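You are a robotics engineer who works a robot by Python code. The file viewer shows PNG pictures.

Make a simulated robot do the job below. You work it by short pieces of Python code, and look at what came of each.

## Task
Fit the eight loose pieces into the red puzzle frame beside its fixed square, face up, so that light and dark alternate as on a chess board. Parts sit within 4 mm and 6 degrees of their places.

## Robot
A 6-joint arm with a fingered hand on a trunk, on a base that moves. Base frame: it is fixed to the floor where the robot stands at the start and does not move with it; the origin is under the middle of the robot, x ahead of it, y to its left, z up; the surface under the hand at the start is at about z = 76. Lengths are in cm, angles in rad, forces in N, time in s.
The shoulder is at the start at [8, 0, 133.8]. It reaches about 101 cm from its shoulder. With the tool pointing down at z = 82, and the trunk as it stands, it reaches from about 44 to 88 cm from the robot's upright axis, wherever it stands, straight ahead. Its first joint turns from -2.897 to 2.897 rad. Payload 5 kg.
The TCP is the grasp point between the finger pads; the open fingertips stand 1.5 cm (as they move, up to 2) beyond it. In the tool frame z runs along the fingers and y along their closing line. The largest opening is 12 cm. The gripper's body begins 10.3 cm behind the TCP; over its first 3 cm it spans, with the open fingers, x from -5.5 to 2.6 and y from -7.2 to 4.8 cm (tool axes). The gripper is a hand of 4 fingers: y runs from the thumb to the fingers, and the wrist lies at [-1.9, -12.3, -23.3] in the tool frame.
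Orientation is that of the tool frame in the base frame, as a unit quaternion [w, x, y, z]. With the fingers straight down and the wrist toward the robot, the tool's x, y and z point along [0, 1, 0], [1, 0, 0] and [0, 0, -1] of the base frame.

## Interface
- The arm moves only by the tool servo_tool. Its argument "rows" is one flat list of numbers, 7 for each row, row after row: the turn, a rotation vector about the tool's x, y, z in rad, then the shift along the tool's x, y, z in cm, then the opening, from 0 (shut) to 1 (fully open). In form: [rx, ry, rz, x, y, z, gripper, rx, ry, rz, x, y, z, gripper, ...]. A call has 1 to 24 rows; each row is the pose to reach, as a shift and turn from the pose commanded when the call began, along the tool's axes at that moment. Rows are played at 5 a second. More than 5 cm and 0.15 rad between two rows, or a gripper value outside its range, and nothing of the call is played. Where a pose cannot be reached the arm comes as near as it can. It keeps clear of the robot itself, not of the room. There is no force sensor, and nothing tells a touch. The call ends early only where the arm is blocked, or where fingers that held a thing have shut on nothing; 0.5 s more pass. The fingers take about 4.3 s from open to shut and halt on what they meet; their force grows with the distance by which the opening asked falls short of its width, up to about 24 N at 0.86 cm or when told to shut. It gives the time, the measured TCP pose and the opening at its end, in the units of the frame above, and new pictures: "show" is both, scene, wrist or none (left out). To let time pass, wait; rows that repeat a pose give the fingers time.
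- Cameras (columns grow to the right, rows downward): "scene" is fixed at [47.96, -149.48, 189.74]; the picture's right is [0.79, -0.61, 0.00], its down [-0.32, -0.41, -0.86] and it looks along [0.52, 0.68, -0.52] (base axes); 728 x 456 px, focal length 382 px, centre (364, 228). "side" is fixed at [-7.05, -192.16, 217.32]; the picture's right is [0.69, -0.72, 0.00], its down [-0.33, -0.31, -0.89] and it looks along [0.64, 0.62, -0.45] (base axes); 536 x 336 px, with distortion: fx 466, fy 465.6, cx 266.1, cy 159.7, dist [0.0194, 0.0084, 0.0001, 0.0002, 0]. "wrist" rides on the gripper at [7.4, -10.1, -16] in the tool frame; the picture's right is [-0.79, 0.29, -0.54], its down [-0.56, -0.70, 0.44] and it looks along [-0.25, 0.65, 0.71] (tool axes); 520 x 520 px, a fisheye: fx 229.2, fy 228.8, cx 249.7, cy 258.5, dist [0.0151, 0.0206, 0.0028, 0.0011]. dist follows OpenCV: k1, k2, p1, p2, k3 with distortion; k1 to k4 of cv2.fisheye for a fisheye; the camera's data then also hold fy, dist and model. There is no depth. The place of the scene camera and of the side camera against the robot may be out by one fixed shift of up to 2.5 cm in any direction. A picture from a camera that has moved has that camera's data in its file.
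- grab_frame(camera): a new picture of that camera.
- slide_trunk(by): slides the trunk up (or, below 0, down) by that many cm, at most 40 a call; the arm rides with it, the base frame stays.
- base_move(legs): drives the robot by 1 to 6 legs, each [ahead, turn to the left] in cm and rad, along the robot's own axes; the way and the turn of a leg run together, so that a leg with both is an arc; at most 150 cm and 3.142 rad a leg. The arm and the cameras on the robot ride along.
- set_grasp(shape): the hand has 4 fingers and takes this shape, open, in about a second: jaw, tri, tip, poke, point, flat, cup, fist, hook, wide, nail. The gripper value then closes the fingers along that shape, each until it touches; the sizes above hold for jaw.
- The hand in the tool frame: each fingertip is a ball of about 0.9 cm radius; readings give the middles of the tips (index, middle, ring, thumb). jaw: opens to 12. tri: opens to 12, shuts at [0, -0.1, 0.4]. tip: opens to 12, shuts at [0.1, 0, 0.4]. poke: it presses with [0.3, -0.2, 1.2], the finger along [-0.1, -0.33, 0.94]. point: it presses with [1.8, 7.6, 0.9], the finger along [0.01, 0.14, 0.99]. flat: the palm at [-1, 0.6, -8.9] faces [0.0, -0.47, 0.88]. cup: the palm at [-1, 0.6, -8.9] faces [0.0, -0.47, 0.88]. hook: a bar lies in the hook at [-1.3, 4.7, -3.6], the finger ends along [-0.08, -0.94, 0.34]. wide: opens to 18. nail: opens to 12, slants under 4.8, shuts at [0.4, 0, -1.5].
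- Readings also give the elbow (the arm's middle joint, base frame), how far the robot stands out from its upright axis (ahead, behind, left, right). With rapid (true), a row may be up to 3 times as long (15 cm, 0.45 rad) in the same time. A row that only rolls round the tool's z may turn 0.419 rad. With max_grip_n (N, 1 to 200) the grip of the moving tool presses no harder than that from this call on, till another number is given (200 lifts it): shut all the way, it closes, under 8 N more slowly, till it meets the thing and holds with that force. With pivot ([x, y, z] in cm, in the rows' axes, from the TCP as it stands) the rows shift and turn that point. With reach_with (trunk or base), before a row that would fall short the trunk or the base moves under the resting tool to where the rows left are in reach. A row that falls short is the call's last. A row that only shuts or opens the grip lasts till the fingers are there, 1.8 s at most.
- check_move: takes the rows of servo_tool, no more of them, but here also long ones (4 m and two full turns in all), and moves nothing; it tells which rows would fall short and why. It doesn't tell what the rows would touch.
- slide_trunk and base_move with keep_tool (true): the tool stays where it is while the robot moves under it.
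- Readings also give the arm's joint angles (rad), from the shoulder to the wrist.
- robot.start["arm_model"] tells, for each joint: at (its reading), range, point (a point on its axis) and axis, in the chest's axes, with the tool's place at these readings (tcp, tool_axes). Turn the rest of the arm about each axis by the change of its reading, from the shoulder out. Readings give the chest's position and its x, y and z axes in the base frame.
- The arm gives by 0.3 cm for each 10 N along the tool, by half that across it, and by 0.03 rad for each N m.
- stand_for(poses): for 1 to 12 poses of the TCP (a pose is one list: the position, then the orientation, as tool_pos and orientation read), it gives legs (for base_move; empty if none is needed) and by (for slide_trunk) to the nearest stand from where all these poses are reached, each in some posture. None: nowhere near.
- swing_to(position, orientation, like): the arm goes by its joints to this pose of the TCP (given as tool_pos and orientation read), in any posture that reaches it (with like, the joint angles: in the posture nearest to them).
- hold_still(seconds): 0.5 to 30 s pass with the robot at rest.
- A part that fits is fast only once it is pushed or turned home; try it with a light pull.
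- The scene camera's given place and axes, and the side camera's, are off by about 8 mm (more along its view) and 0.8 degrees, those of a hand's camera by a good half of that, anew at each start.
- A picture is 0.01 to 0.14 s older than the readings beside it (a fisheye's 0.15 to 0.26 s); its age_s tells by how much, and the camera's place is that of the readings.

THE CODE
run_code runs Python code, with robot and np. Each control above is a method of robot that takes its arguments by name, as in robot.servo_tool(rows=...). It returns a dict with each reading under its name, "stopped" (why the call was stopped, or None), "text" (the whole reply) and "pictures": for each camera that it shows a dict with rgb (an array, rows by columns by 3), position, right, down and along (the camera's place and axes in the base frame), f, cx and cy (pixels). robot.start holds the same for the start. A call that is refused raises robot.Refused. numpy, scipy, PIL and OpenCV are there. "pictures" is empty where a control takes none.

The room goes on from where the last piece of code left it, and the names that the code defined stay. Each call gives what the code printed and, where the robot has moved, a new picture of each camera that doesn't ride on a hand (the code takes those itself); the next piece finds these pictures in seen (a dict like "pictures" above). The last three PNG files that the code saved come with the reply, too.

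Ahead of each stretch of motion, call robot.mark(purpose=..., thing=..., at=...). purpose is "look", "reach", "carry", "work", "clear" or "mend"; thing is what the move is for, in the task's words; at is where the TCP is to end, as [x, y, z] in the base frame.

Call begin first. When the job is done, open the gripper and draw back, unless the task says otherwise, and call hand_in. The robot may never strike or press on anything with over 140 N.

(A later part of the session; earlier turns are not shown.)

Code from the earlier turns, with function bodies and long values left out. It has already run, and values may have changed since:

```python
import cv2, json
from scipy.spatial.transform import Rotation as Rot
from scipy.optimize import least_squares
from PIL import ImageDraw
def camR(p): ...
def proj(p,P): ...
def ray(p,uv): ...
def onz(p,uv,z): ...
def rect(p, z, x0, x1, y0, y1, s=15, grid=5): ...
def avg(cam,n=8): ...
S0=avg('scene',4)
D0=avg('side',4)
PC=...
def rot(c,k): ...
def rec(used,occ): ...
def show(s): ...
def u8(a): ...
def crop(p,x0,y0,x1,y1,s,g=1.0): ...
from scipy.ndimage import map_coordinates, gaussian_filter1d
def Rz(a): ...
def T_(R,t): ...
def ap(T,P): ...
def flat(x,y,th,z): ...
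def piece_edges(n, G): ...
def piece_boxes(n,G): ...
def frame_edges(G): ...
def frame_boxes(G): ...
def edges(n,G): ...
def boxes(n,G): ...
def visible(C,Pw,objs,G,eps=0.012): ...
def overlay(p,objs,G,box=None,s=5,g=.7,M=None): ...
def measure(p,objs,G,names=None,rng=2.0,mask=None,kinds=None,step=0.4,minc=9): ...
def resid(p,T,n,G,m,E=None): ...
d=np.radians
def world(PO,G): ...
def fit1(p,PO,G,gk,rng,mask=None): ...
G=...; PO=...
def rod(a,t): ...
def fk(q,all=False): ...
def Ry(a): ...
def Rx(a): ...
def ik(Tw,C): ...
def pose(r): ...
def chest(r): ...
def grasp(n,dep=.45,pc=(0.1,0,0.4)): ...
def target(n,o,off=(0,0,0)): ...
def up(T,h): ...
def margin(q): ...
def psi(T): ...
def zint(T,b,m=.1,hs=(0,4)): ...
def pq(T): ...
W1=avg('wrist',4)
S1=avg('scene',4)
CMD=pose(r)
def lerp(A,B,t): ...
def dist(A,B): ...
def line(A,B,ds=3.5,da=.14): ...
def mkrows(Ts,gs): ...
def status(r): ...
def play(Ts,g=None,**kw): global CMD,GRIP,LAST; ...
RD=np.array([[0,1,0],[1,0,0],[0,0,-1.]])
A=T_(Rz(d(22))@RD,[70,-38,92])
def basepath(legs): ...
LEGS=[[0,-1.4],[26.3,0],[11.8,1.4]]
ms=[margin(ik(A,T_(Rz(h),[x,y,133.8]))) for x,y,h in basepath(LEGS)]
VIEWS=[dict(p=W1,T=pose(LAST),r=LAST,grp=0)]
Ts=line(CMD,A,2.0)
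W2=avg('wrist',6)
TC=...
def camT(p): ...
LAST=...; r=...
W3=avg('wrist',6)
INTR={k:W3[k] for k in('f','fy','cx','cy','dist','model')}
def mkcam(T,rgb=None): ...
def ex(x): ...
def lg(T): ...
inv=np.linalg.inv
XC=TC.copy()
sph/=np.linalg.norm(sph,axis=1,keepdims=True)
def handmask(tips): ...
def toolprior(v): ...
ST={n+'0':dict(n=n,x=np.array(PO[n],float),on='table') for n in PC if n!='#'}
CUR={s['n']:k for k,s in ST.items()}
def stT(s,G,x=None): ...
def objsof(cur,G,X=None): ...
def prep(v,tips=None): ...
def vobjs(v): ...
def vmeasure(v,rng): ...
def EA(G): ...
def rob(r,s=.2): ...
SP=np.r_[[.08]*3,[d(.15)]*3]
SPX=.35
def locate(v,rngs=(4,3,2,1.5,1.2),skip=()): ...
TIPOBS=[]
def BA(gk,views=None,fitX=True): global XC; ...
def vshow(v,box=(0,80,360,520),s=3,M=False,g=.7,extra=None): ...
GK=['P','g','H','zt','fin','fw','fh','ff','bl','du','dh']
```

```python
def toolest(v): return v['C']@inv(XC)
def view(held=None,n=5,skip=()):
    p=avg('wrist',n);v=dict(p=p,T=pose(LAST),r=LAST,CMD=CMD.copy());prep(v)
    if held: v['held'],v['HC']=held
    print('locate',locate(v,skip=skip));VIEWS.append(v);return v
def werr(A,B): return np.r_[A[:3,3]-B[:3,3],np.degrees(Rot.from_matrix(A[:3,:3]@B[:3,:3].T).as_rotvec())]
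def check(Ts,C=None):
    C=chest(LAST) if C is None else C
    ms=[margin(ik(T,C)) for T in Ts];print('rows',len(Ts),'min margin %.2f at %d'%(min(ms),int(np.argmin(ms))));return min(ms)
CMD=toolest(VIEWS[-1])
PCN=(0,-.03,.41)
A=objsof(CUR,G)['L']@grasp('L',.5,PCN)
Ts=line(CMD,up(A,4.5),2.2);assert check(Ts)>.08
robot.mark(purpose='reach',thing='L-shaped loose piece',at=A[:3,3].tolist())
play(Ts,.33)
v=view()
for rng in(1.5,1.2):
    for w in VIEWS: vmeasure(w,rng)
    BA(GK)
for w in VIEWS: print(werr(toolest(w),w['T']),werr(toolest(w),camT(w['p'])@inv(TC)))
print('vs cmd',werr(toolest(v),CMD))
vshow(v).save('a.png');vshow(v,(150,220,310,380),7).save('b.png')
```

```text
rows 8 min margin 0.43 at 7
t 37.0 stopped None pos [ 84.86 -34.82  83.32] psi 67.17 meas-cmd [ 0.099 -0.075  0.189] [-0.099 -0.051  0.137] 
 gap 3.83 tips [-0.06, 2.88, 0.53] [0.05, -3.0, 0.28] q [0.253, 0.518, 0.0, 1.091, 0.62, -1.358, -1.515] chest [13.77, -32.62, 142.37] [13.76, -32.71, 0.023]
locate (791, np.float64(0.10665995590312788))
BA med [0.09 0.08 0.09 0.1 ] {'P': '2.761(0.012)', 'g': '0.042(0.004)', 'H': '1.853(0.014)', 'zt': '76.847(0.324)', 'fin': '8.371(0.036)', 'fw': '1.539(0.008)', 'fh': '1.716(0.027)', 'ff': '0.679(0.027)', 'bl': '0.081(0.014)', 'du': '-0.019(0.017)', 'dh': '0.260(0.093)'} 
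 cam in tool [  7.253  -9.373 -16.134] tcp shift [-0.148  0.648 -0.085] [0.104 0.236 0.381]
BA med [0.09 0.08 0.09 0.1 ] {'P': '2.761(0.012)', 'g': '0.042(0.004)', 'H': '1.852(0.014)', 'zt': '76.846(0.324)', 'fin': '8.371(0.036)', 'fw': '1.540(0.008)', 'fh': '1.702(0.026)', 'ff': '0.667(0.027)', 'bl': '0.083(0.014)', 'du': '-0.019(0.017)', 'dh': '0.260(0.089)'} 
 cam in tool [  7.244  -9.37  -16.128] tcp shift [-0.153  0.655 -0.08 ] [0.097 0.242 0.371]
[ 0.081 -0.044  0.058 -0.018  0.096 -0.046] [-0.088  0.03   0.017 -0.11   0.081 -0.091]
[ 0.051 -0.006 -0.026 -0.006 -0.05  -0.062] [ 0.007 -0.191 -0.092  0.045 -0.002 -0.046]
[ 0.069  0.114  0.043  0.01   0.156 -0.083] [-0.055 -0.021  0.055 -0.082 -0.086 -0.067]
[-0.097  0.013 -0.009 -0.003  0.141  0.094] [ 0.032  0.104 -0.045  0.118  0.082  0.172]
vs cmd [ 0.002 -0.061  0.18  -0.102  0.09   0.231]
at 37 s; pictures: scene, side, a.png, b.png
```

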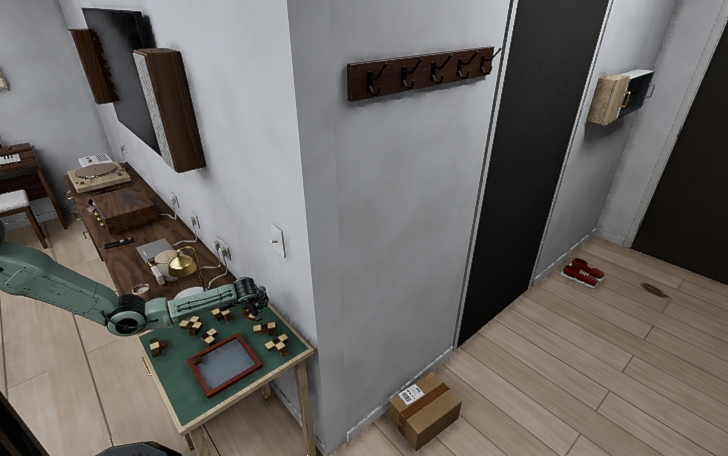

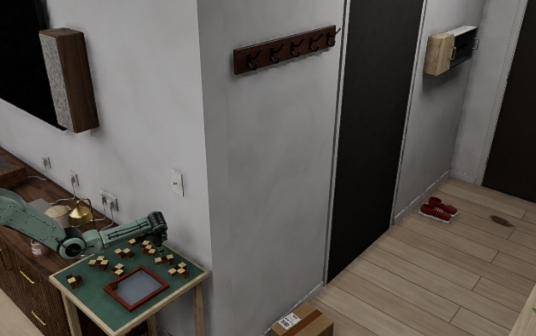

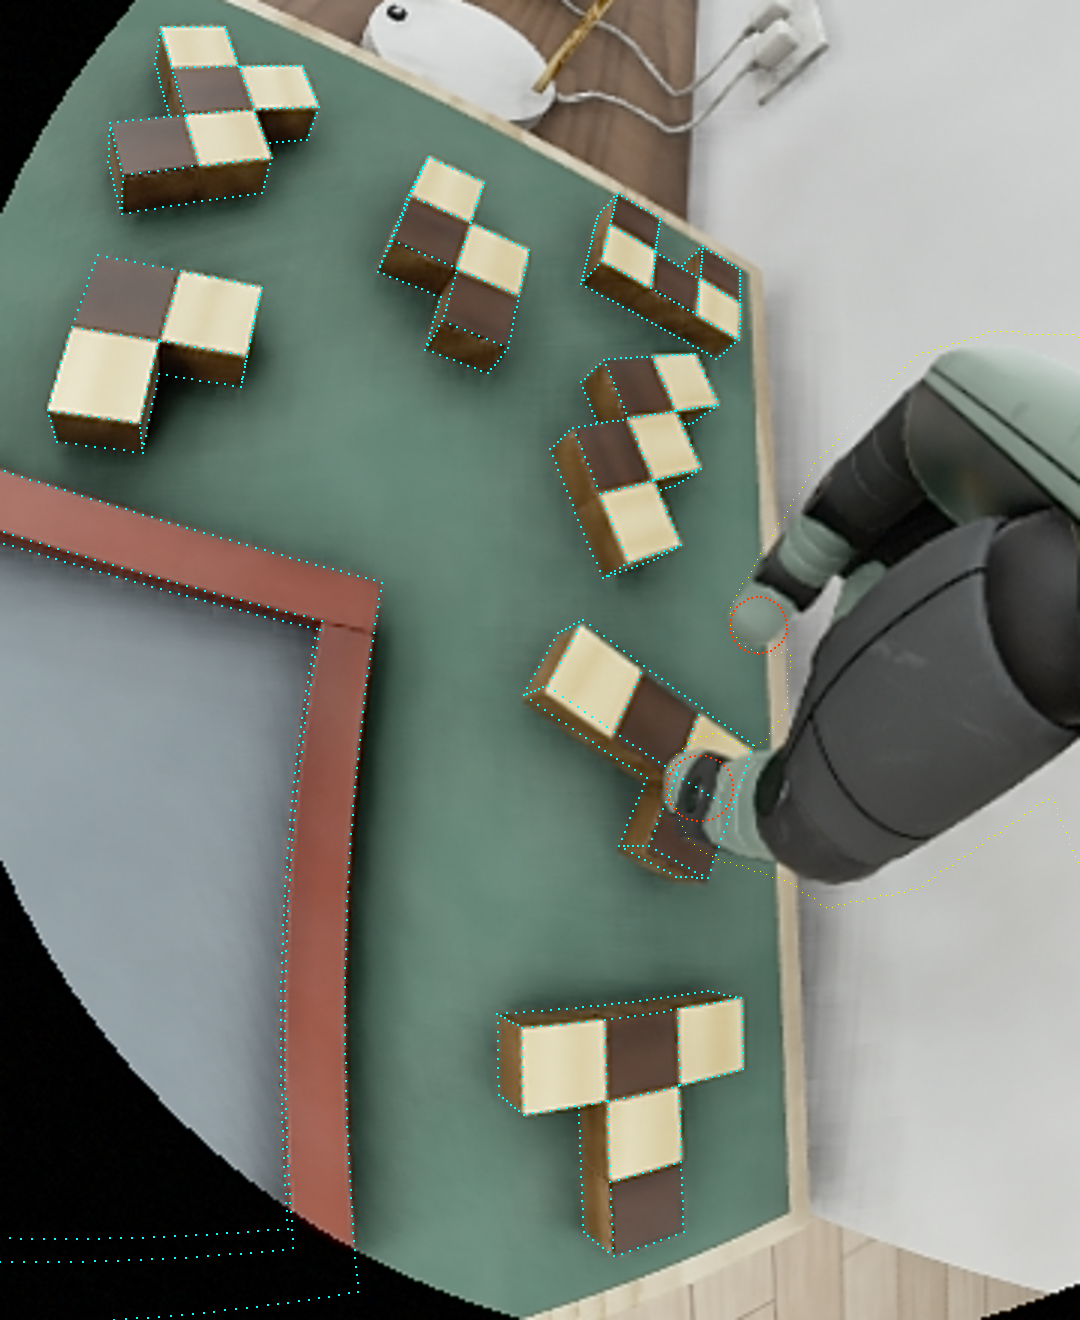

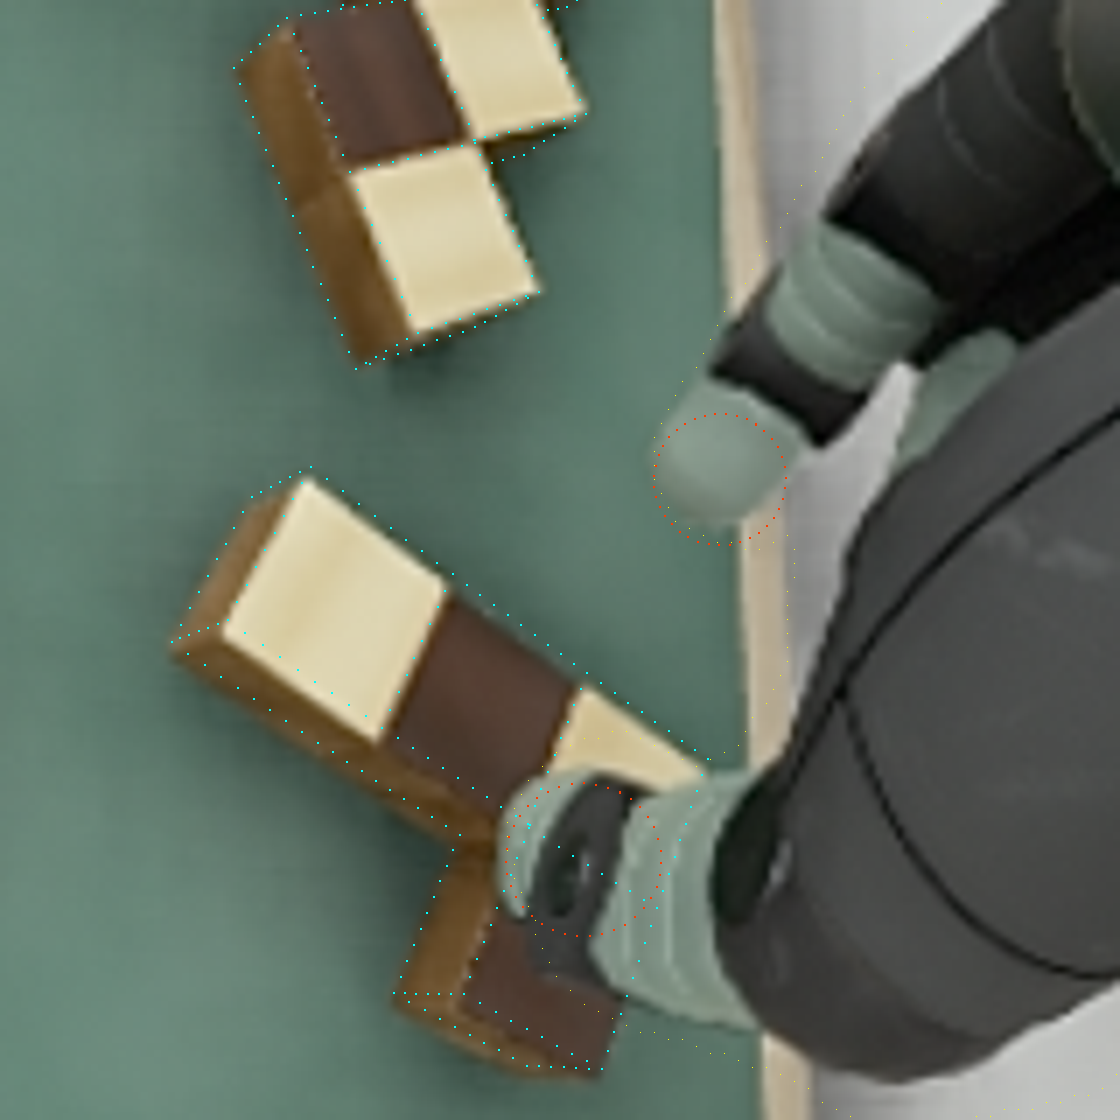

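```python
TIPOBS=[(np.array(VIEWS[3]['tips'][0]),np.array([252.1,284.5]),1.5),(np.array(VIEWS[2]['tips'][0]),np.array([254.25,283.25]),1.5),(np.array(VIEWS[3]['tips'][3]),np.array([231.6,340.6]),2.5),(np.array(VIEWS[0]['tips'][3]),np.array([214.8,386.5]),2.5)]
INTR0=dict(INTR);G.update(df=0.,dfy=0.,dcx=0.,dcy=0.,dk1=0.,dk2=0.)
GPRI=dict(df=(0,1.),dfy=(0,.3),dcx=(0,1.),dcy=(0,1.),dk1=(0,.005),dk2=(0,.003),dh=(0,.05))
def mkcam(T,rgb=None,G_=None):
    g=G if G_ is None else G_
    return dict(model='fisheye',f=INTR0['f']+g['df'],fy=INTR0['fy']+g['df']+g['dfy'],cx=INTR0['cx']+g['dcx'],cy=INTR0['cy']+g['dcy'],dist=INTR0['dist']+[g['dk1'],g['dk2'],0,0],position=T[:3,3],right=T[:3,0],down=T[:3,1],along=T[:3,2],rgb=rgb)
def BA(gk,views=None,fitX=True,its=4):
    global XC
    views=views or VIEWS;keys=sorted({k for v in views for k in v['cur'].values()});ng=len(gk);n0=ng+6+3*len(keys)
    g0=np.array([G[k] for k in gk]);X0=XC.copy()
    def unp(x):
        G2=dict(G);G2.update(zip(gk,g0+x[:ng]));return G2,X0@ex(x[ng:ng+6]),{k:ST[k]['x']+x[ng+6+3*i:ng+9+3*i] for i,k in enumerate(keys)}
    tps=[inv(toolprior(v)) for v in views]
    def fv(v,G2,X,S,E,xv,tp):
        C=v['C']@ex(xv);c=mkcam(C,None,G2);o=objsof(v['cur'],G2,S)
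        return np.concatenate([resid(c,o[n],n,G2,m,E[n])/SPX for n,m in v['M'].items() if n in o]+[lg(tp@C@inv(X))/SP])
    def fg(G2,X,x):
        c=mkcam(X,None,G2);return np.concatenate([lg(inv(TC)@X)/np.r_[[.35]*3,[d(.4)]*3],x[:n0]/3,x[ng:ng+6]*(0 if fitX else 1e5),[(G2[k]-a)/s for k,(a,s) in GPRI.items()]]+[(proj(c,a)-b)/s for a,b,s in TIPOBS])
    x=np.zeros(n0+6*len(views))
    def full(x):
        G2,X,S=unp(x);E=EA(G2);return [fv(v,G2,X,S,E,x[n0+6*i:n0+6*i+6],tps[i]) for i,v in enumerate(views)]+[fg(G2,X,x)]
    for it in range(its*3):
        R=full(x);r0=np.concatenate(R)
        if it==0:
            ix=np.cumsum([0]+[len(a) for a in R]);J=np.zeros((len(r0),len(x)));h=1e-5
            for j in range(n0):
                y=x.copy();y[j]+=h;J[:,j]=(np.concatenate(full(y))-r0)/h
            for j in range(6):
                y=x.copy();y[n0+j::6]+=h;D=(np.concatenate(full(y))-r0)/h
                for i in range(len(views)): J[ix[i]:ix[i+1],n0+6*i+j]=D[ix[i]:ix[i+1]]
            import scipy.sparse as sp_;J=sp_.csr_matrix(J)
        w=np.ones(len(r0));sc=max(.25,1.0*.6**it)
        for i in range(len(views)): sl=slice(ix[i],ix[i+1]-6);w[sl]=1/(1+(r0[sl]*SPX/sc)**2)
        Hh=(J.T@J.multiply(w[:,None])).toarray();x=x-np.linalg.solve(Hh,J.T@(w*r0))
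    G2,XC,S=unp(x);G.update(G2)
    for k in keys: ST[k]['x']=S[k]
    for i,v in enumerate(views): v['C']=v['C']@ex(x[n0+6*i:n0+6*i+6])
    sd=np.sqrt(np.diag(inv(Hh)))
    return ' '.join(map(str,['BA med',np.round([np.median(np.abs(a))*SPX for a in R[:-1]],2),{k:'%.3f(%.3f)'%(G[k],s) for k,s in zip(gk,sd)},'\n cam in tool',XC[:3,3],'tcp shift',lg(XC@inv(TC))[:3],np.degrees(lg(XC@inv(TC))[3:])]))
GK=['P','g','H','zt','fin','fw','fh','ff','bl','du','dh','df','dfy','dcx','dcy','dk1','dk2']
for rng in(2.5,2,1.5,1.2):
    for w in VIEWS: vmeasure(w,rng)
    s=BA(GK)
print(s)
for w in VIEWS: print(werr(toolest(w),w['T']),werr(toolest(w),camT(w['p'])@inv(TC)))
print('vs cmd',werr(toolest(v),CMD));print([proj(mkcam(XC),a)-b for a,b,s in TIPOBS])
vshow(v).save('a.png');vshow(v,(150,220,310,380),7).save('b.png');vshow(v,(0,200,160,400),6).save('c.png')
```

```text
BA med [0.09 0.07 0.08 0.1 ] {'P': '2.778(0.012)', 'g': '0.043(0.004)', 'H': '1.864(0.014)', 'zt': '76.571(0.234)', 'fin': '8.409(0.033)', 'fw': '1.547(0.008)', 'fh': '1.712(0.026)', 'ff': '0.671(0.027)', 'bl': '0.086(0.014)', 'du': '0.004(0.017)', 'dh': '0.027(0.047)', 'df': '-0.557(0.353)', 'dfy': '0.458(0.116)', 'dcx': '-0.089(0.497)', 'dcy': '-0.224(0.562)', 'dk1': '0.001(0.002)', 'dk2': '-0.001(0.001)'} 
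 cam in tool [  7.095  -9.443 -15.979] tcp shift [-0.283  0.593  0.071] [0.044 0.333 0.403]
[ 0.079 -0.067  0.062 -0.01   0.033 -0.048] [-0.09   0.007  0.021 -0.101  0.018 -0.093]
[ 0.074  0.015 -0.01   0.006 -0.064 -0.063] [ 0.03  -0.17  -0.076  0.058 -0.016 -0.048]
[ 0.095  0.13   0.06   0.026  0.145 -0.084] [-0.03  -0.005  0.072 -0.066 -0.097 -0.068]
[-0.143  0.    -0.047 -0.053  0.149  0.079] [-0.015  0.091 -0.083  0.068  0.089  0.158]
vs cmd [-0.045 -0.075  0.142 -0.152  0.098  0.216]
[array([0.119, 1.528]), array([-1.357,  0.219]), array([ 1.113, -0.155]), array([2.409, 0.86 ])]
at 37 s; pictures: a.png, b.png, c.png
```

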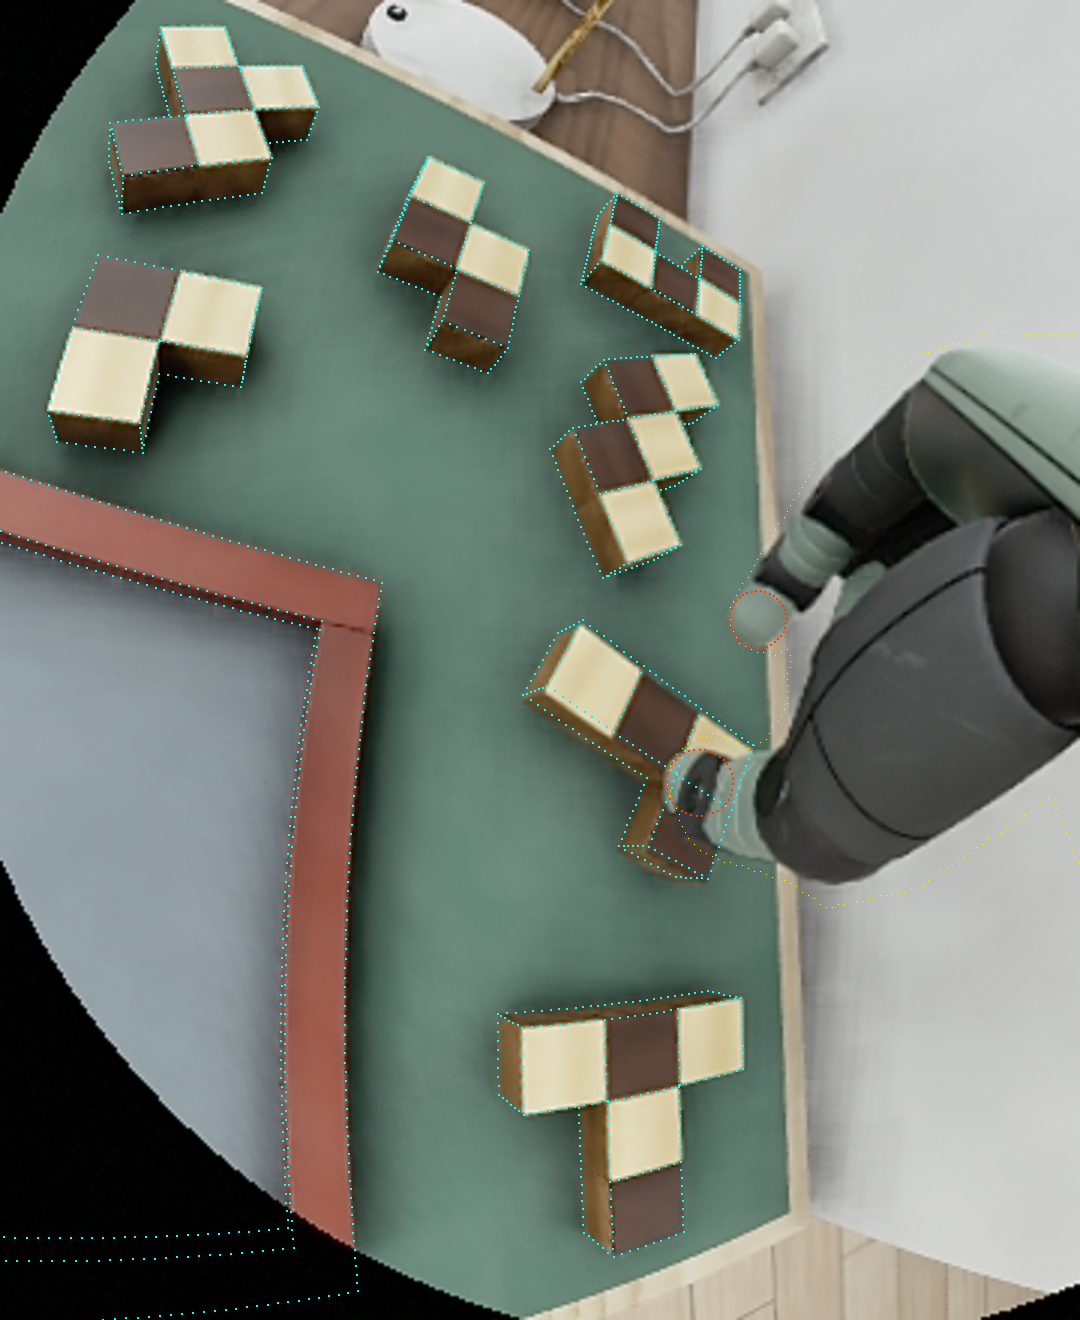

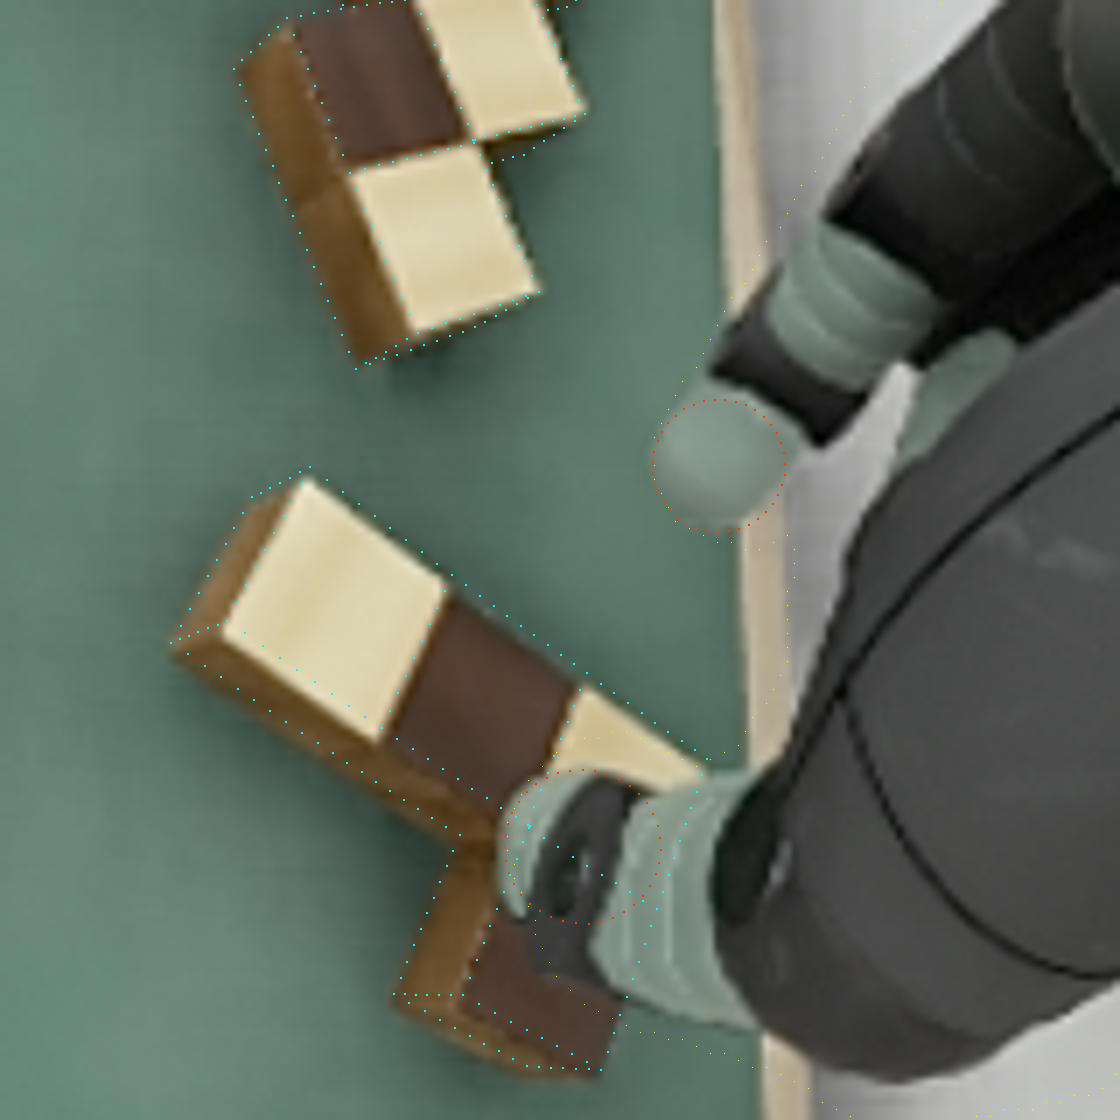

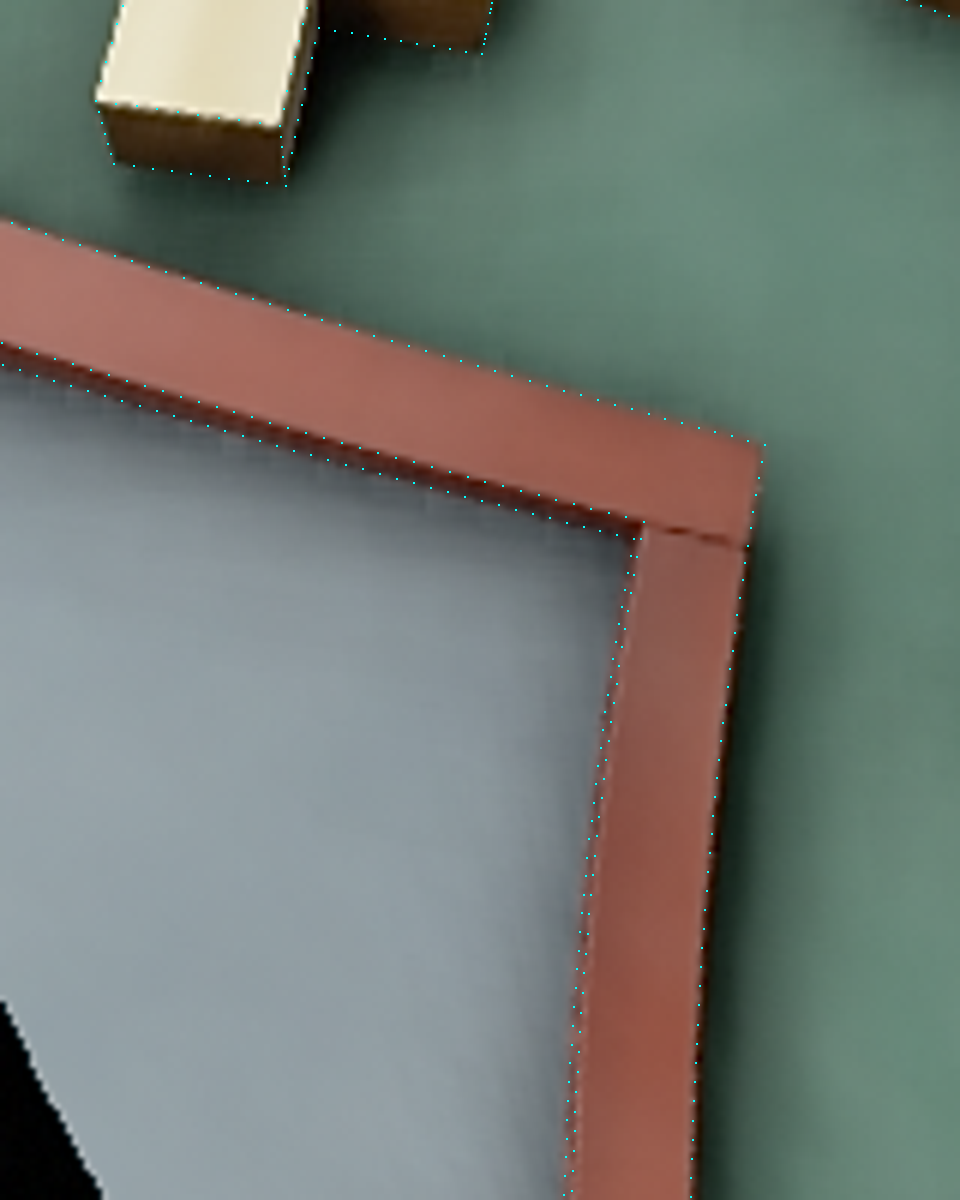

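```python
def shifts(v,rng=2.5):
    M=measure(mkcam(v['C'],v['p']['rgb']),vobjs(v),G,rng=rng,mask=v['mask']);o=vobjs(v);c=mkcam(v['C']);out=[]
    for n,m in M.items():
        r=resid(c,o[n],n,G,m)
        if len(r)<10: continue
        s=least_squares(lambda x:r+(m['nr']@x)*m['w'],[0,0],loss='soft_l1',f_scale=.2)
        out.append('%s@%d,%d:(%.2f,%.2f)'%(n,*m['uv'].mean(0),*s.x))
    print(' '.join(out))
for w in VIEWS: shifts(w)
ps=[robot.grab_frame(camera='wrist')['pictures']['wrist'] for i in range(3)]
for p in ps:
    w=dict(v,p=p);print(p['position']);shifts(w)
vshow(VIEWS[2],(190,230,290,300),10,M=True).save('a.png');vshow(VIEWS[0],(160,180,260,260),10,M=True).save('b.png');vshow(v,(160,270,260,380),10,M=True).save('c.png')
```

```text
U@121,158:(0.01,-0.02) W@155,181:(-0.03,-0.00) L@196,206:(0.06,0.08) T@236,236:(0.01,0.04) S@112,192:(0.04,-0.00) V@118,240:(0.04,-0.02) F@70,222:(-0.08,0.03) t@30,282:(0.01,-0.01) frame@179,290:(0.03,-0.12) #@135,290:(-0.10,-0.45)
U@165,178:(0.01,-0.00) W@196,218:(0.00,-0.01) L@233,266:(-0.02,0.06) S@136,219:(0.02,0.02) V@119,289:(0.02,-0.01) F@61,242:(0.01,0.03) frame@189,381:(0.00,-0.02) #@125,383:(0.14,-0.02)
U@163,178:(0.03,-0.00) W@194,218:(-0.00,-0.01) L@233,265:(-0.05,-0.05) S@133,219:(0.02,-0.01) V@118,288:(-0.10,-0.08) F@60,242:(-0.01,0.00) frame@187,380:(0.03,0.02) #@122,380:(-0.20,-0.06)
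U@218,170:(0.03,0.03) W@212,227:(-0.00,0.02) L@207,326:(-0.73,1.69) T@206,445:(0.02,-0.02) S@153,167:(-0.02,0.01) V@53,193:(-0.03,-0.00) F@70,117:(0.02,-0.01) frame@86,317:(-0.00,-0.06)
[ 71.53 -40.24  97.85]
U@218,170:(0.03,0.03) W@211,227:(-0.01,0.02) L@207,326:(-0.74,1.70) T@206,445:(0.02,-0.01) S@153,167:(-0.03,0.01) V@52,193:(-0.04,-0.00) F@70,117:(0.02,-0.01) frame@86,317:(-0.00,-0.05)
[ 71.53 -40.24  97.85]
U@218,170:(0.02,0.02) W@212,227:(-0.00,0.02) L@207,326:(-0.73,1.69) T@205,445:(0.02,-0.02) S@153,167:(-0.03,0.02) V@52,193:(-0.03,-0.00) F@70,117:(0.02,-0.01) frame@85,316:(-0.00,-0.06)
[ 71.53 -40.24  97.85]
U@218,170:(0.03,0.03) W@212,227:(-0.01,0.02) L@207,325:(-0.73,1.68) T@205,444:(0.02,-0.02) S@153,167:(-0.02,0.00) V@52,193:(-0.03,-0.00) F@70,117:(0.02,-0.01) frame@85,316:(0.00,-0.06)
at 37 s; pictures: a.png, b.png, c.png
```

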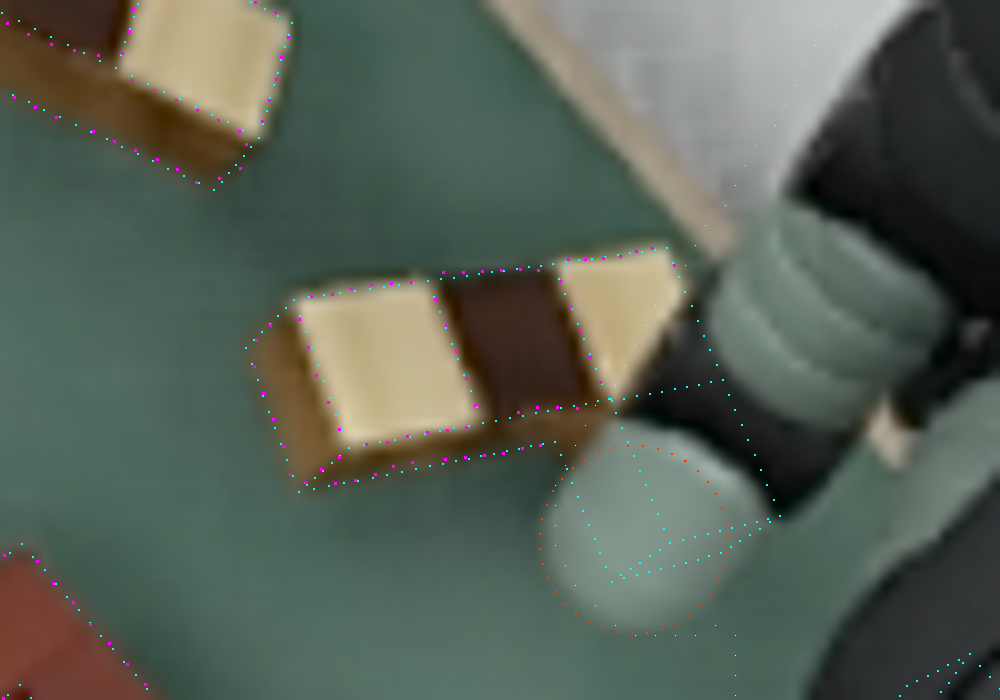

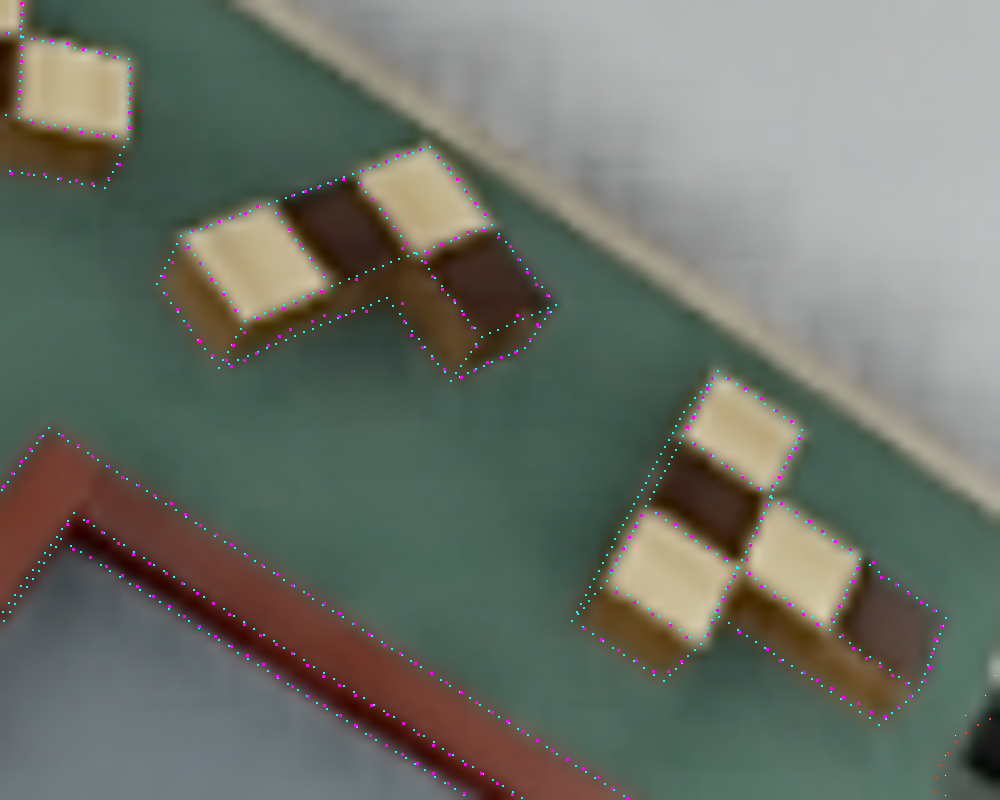

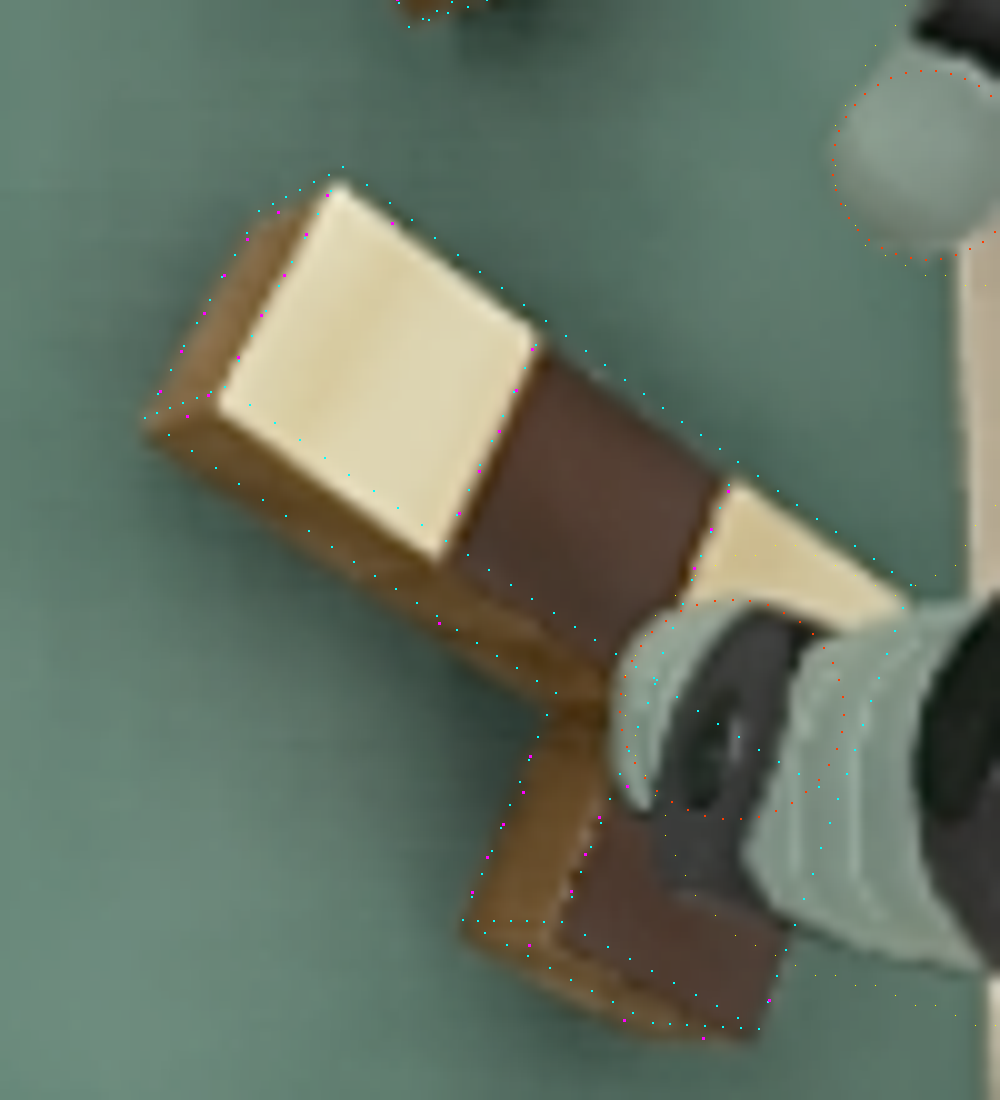

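```python
S2=avg('scene',6);D2=avg('side',6)
def patchshift(a,b,c,h=9):
    x,y=np.round(c).astype(int);A=a['rgb'].mean(2);B=b['rgb'].mean(2);yy,xx=np.mgrid[y-h:y+h+1,x-h-3:x+h+4]
    r=least_squares(lambda s:(map_coordinates(B[y-20:y+21,x-20:x+21],[yy-y+20+s[1],xx-x+20+s[0]],order=3,output=float)*s[2]+s[3]-A[yy,xx]).ravel(),[.01,.01,1,0]);return r.x[:2]
for n,c in dict(U=(240,297),W=(250,310),L=(264,325),T=(277,344),V=(210,336)).items(): print(n,patchshift(S0,S2,c),patchshift(S0,S1,c))
for n,c in dict(L=(163,258),T=(178,270),V=(118,269)).items(): print(n,patchshift(D0,D2,c,6))
def fit6(v,n,T,rngs=(3,2,1.5,1.2),pri=np.r_[[1.]*3,[.2]*3]):
    o=vobjs(v);c=mkcam(v['C'],v['p']['rgb']);E=EA(G)[n];T0=T.copy()
    for rng in rngs:
        o[n]=T;m=measure(c,o,G,[n],rng,v['mask'],step=.25)[n]
        r=least_squares(lambda x:np.r_[rob(resid(c,T@ex(x),n,G,m,E),rng*.25)/SPX,lg(inv(T0)@T@ex(x))/pri],np.zeros(6),x_scale=SP);T=T@ex(r.x)
    return T,len(m['w']),np.median(np.abs(r.fun))*SPX,np.sqrt(np.diag(inv(r.jac.T@r.jac)))
for w in VIEWS:
    for n in 'LWV':
        T0=vobjs(w)[n];T,k,e,sd=fit6(w,n,T0);print(n,werr(T,T0),k,'%.2f'%e,sd[:3])
```

```text
U [-3.012 -0.468] [-0.001  0.   ]
W [-1.466  0.585] [-0.002 -0.   ]
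L [0.458 2.791] [0.001 0.003]
T [0.004 0.01 ] [0. 0.]
V [0.002 0.002] [ 0.014 -0.005]
L [0.666 1.654]
T [-0.043  0.004]
V [0.015 0.003]
L [ 0.111 -0.02  -0.131  0.904 -0.658  0.34 ] 159 0.07 [0.123 0.208 0.256]
W [ 0.089 -0.012 -0.116  0.864 -0.34   0.856] 153 0.07 [0.079 0.22  0.244]
V [ 0.063  0.025 -0.113  0.876 -0.275  0.028] 101 0.07 [0.038 0.14  0.249]
L [ 0.127  0.002 -0.179  0.343 -0.844  0.06 ] 91 0.09 [0.084 0.169 0.236]
W [ 0.037  0.009 -0.078  0.266 -0.602  0.134] 188 0.08 [0.03  0.083 0.11 ]
V [  0.177   0.118  -0.767   4.159 -11.18   -0.072] 107 0.10 [0.013 0.012 0.128]
L [ 0.068  0.026 -0.098  0.189 -0.699 -0.396] 100 0.09 [0.079 0.156 0.224]
W [ 0.156  0.052 -0.196  0.598 -0.292  0.311] 188 0.08 [0.029 0.088 0.114]
V [ 0.172  0.139 -0.74  11.872 -9.286  0.756] 126 0.13 [0.013 0.011 0.129]
L [-0.078 -0.198 -0.001  0.411 -0.383 -0.185] 128 0.07 [0.028 0.022 0.06 ]
W [ 0.047  0.048 -0.101  0.372 -0.51   0.083] 174 0.08 [0.018 0.053 0.063]
V [-0.017  0.028 -0.049  0.211 -0.256 -0.126] 120 0.07 [0.032 0.008 0.045]
at 37 s; pictures: none, as the robot has not moved
```

```python
def newstate(n,x,on):
    i=0
    while n+str(i) in ST: i+=1
    k=n+str(i);ST[k]=dict(n=n,x=np.array(x,float),on=on);CUR[n]=k;return k
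def fit3(v,n,rngs=(3,2,1.5,1.2)):
    s=ST[v['cur'][n]];c=mkcam(v['C'],v['p']['rgb']);E=EA(G)[n];x0=s['x'].copy()
    for rng in rngs:
        m=measure(c,vobjs(v),G,[n],rng,v['mask'],step=.25)[n]
        r=least_squares(lambda x:np.r_[rob(resid(c,stT(s,G,x),n,G,m,E),rng*.25)/SPX,(x-x0)/[1,1,.3]],s['x'],x_scale=[.1,.1,.02]);s['x']=r.x
    return n,len(m['w']),round(np.median(np.abs(r.fun))*SPX,2),s['x']-x0
v['cur']['L']=newstate('L',ST['L0']['x'],'table');print(fit3(v,'L'))
for w in VIEWS: vmeasure(w,1.2)
print(BA(GK))
def rebase(v):
    global CMD
    print('est-cmd',werr(toolest(v),CMD));CMD=toolest(v)
rebase(v)
A=objsof(CUR,G)['L']@grasp('L',.5,(0,-.05,.41))
robot.mark(purpose='reach',thing='L-shaped loose piece',at=A[:3,3].tolist())
play([up(A,h) for h in(3.2,2,1,.3,0)])
v=view();shifts(v);print(werr(toolest(v),A))
def tipsin(v,T): return ap(inv(T)@toolest(v),[v['tips'][0],v['tips'][3]])
print(tipsin(v,vobjs(v)['L']))
vshow(v).save('a.png');vshow(v,(170,230,310,370),8).save('b.png')
```

```text
('L', 126, np.float64(0.07), array([-0.078, -0.195, -0.002]))
BA med [0.09 0.07 0.08 0.1 ] {'P': '2.777(0.012)', 'g': '0.043(0.004)', 'H': '1.863(0.014)', 'zt': '76.572(0.234)', 'fin': '8.409(0.033)', 'fw': '1.547(0.008)', 'fh': '1.705(0.027)', 'ff': '0.664(0.028)', 'bl': '0.085(0.014)', 'du': '0.002(0.016)', 'dh': '0.028(0.047)', 'df': '-0.571(0.353)', 'dfy': '0.455(0.116)', 'dcx': '-0.044(0.496)', 'dcy': '-0.187(0.567)', 'dk1': '0.001(0.002)', 'dk2': '-0.001(0.001)'} 
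 cam in tool [  7.091  -9.441 -15.98 ] tcp shift [-0.287  0.593  0.071] [0.048 0.333 0.411]
est-cmd [-0.045 -0.075  0.144 -0.15   0.095  0.216]
t 38.5 stopped None pos [ 85.6  -35.34  79.54] psi 66.16 meas-cmd [ 0.213 -0.219  1.201] [-0.877 -0.261 -0.644] 
 gap 3.96 tips [-0.06, 2.88, 0.53] [-0.1, -2.87, 0.23] q [0.25, 0.565, 0.0, 0.895, 0.628, -1.223, -1.59] chest [13.38, -32.51, 142.49] [13.76, -32.71, 0.023]
locate (727, np.float64(0.11112663529016818))
U@230,150:(0.02,-0.00) W@224,207:(-0.02,0.07) L@215,327:(2.16,0.44) T@223,454:(-0.03,0.00) S@155,137:(0.08,-0.00) V@44,161:(-0.08,0.00) F@78,90:(-0.02,0.01) frame@84,303:(0.02,-0.02)
[ 0.075  0.004  1.264 -0.607 -0.206 -0.52 ]
[[-2.957  3.177  0.633]
 [ 2.79   3.11   0.983]]
at 38 s; pictures: scene, side, a.png, b.png
```

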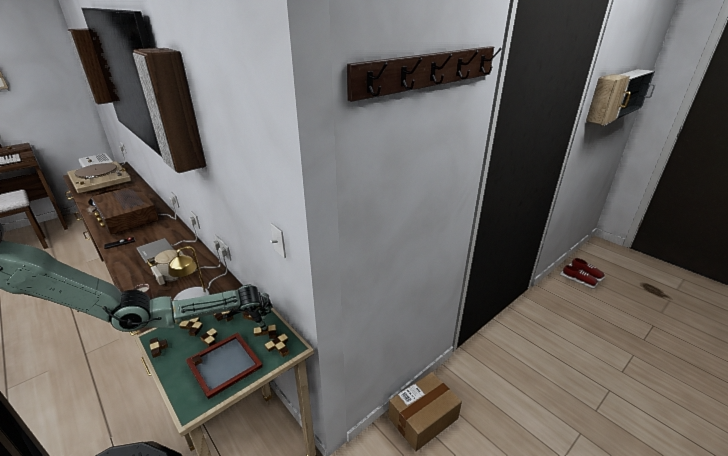

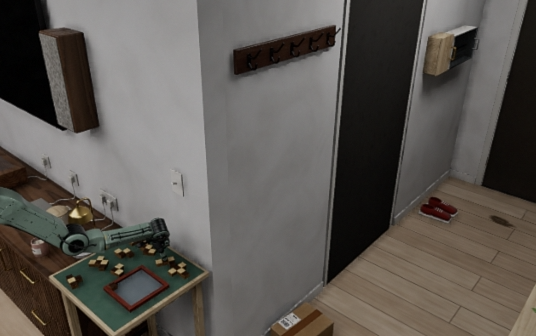

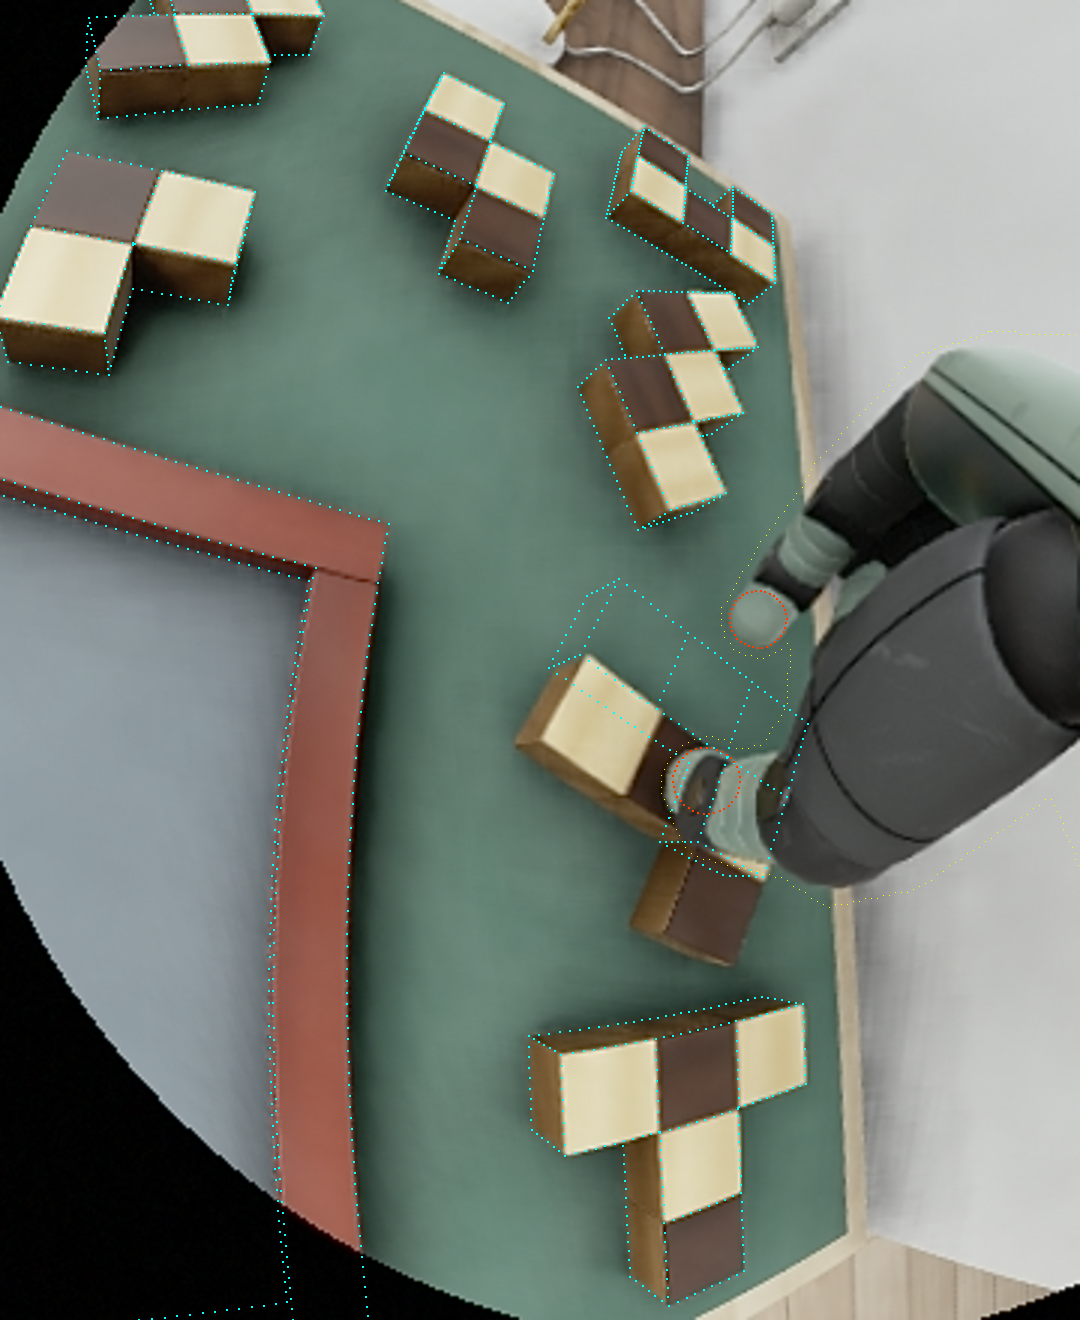

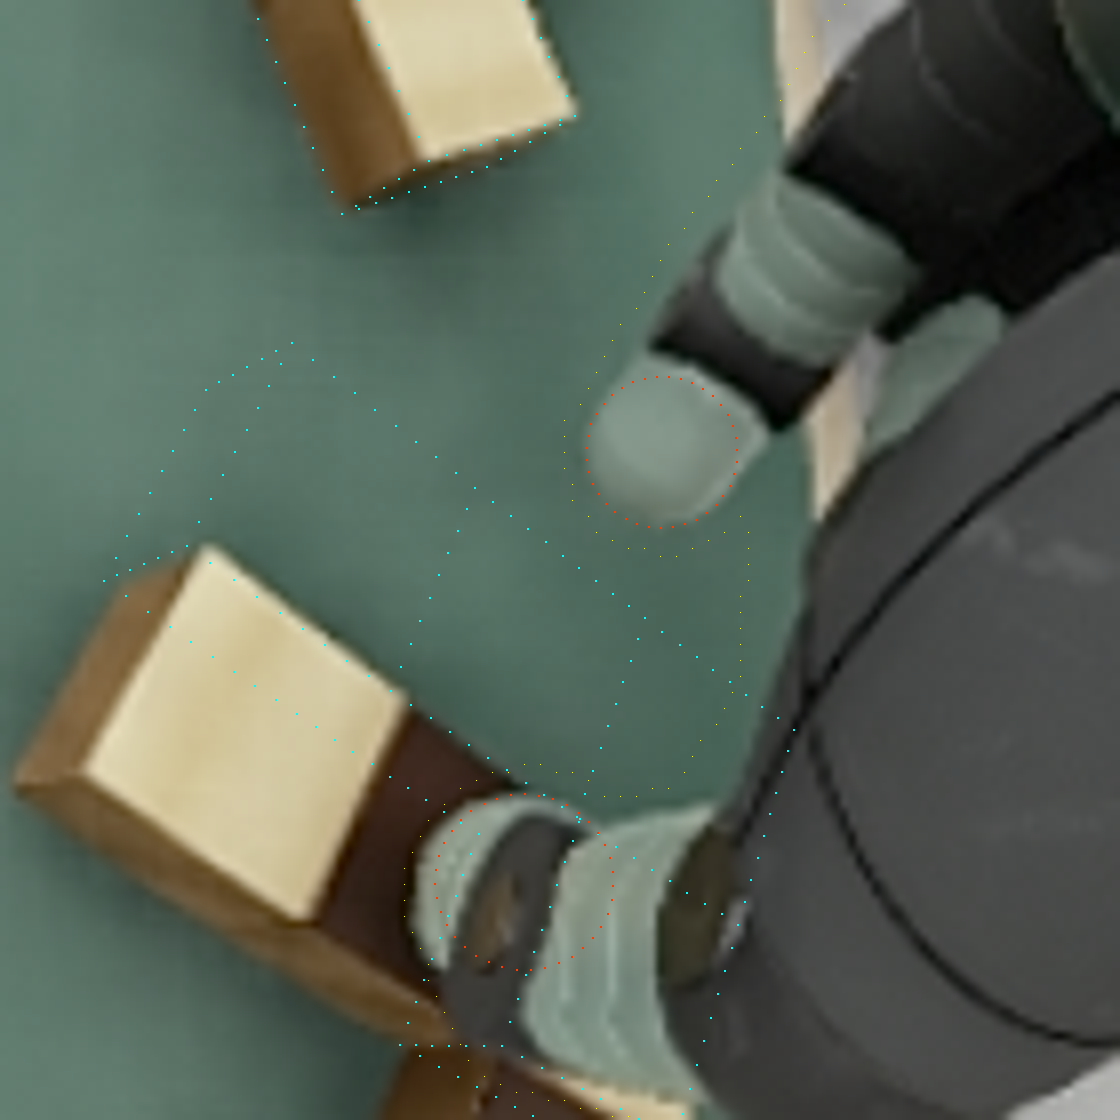

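```python
x=ST[CUR['L']]['x']+np.r_[2.8*np.array([-.375,-.927]),0]
v['cur']['L']=newstate('L',x,'table');print(fit3(v,'L',(6,4,3,2,1.5,1.2)));print(locate(v,(1.5,1.2)),fit3(v,'L'))
print(tipsin(v,vobjs(v)['L']))
A0=A;A=objsof(CUR,G)['L']@grasp('L',.5,(0,-.05,.41))
robot.mark(purpose='mend',thing='L-shaped loose piece',at=up(A,2.6)[:3,3].tolist())
play([up(A0,1.3),up(A0,2.3),up(lerp(A0,A,.3),2.7),up(lerp(A0,A,.75),2.7),up(A,2.6)])
newstate('L',ST[CUR['L']]['x'],'table')
v=view(skip=('L',));print(fit3(v,'L',(6,4,3,2,1.5,1.2)));shifts(v);print(werr(toolest(v),CMD));print(tipsin(v,vobjs(v)['L']))
vshow(v).save('a.png')
```

```text
('L', 119, np.float64(0.09), array([ 0.145,  0.131, -0.04 ]))
(789, np.float64(0.10795616920863452)) ('L', 119, np.float64(0.09), array([ 0., -0., -0.]))
[[-5.694  2.815  0.634]
 [ 0.051  2.975  0.984]]
t 40.0 stopped None pos [ 84.6  -37.8   80.77] psi 64.14 meas-cmd [ 0.164 -0.108 -0.169] [-0.02  -0.352 -0.402] 
 gap 3.7 tips [-0.06, 2.88, 0.53] [0.02, -3.04, 0.38] q [0.302, 0.522, 0.0, 1.012, 0.635, -1.292, -1.559] chest [13.82, -32.59, 142.4] [13.76, -32.71, 0.023]
locate (747, np.float64(0.10908378203844106))
('L', 118, np.float64(0.09), array([-0.008, -0.005,  0.003]))
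U@225,147:(0.08,0.09) W@221,200:(-0.03,0.05) L@212,317:(0.03,0.02) T@229,424:(-0.02,0.02) S@161,140:(-0.09,-0.08) V@56,160:(0.01,0.10) F@77,94:(-0.03,-0.06) frame@94,291:(-0.00,-0.04)
[-0.004  0.005 -0.033  0.096 -0.254 -0.364]
[[-2.932  3.108  1.97 ]
 [ 2.987  2.947  2.083]]
at 40 s; pictures: scene, side, a.png
```

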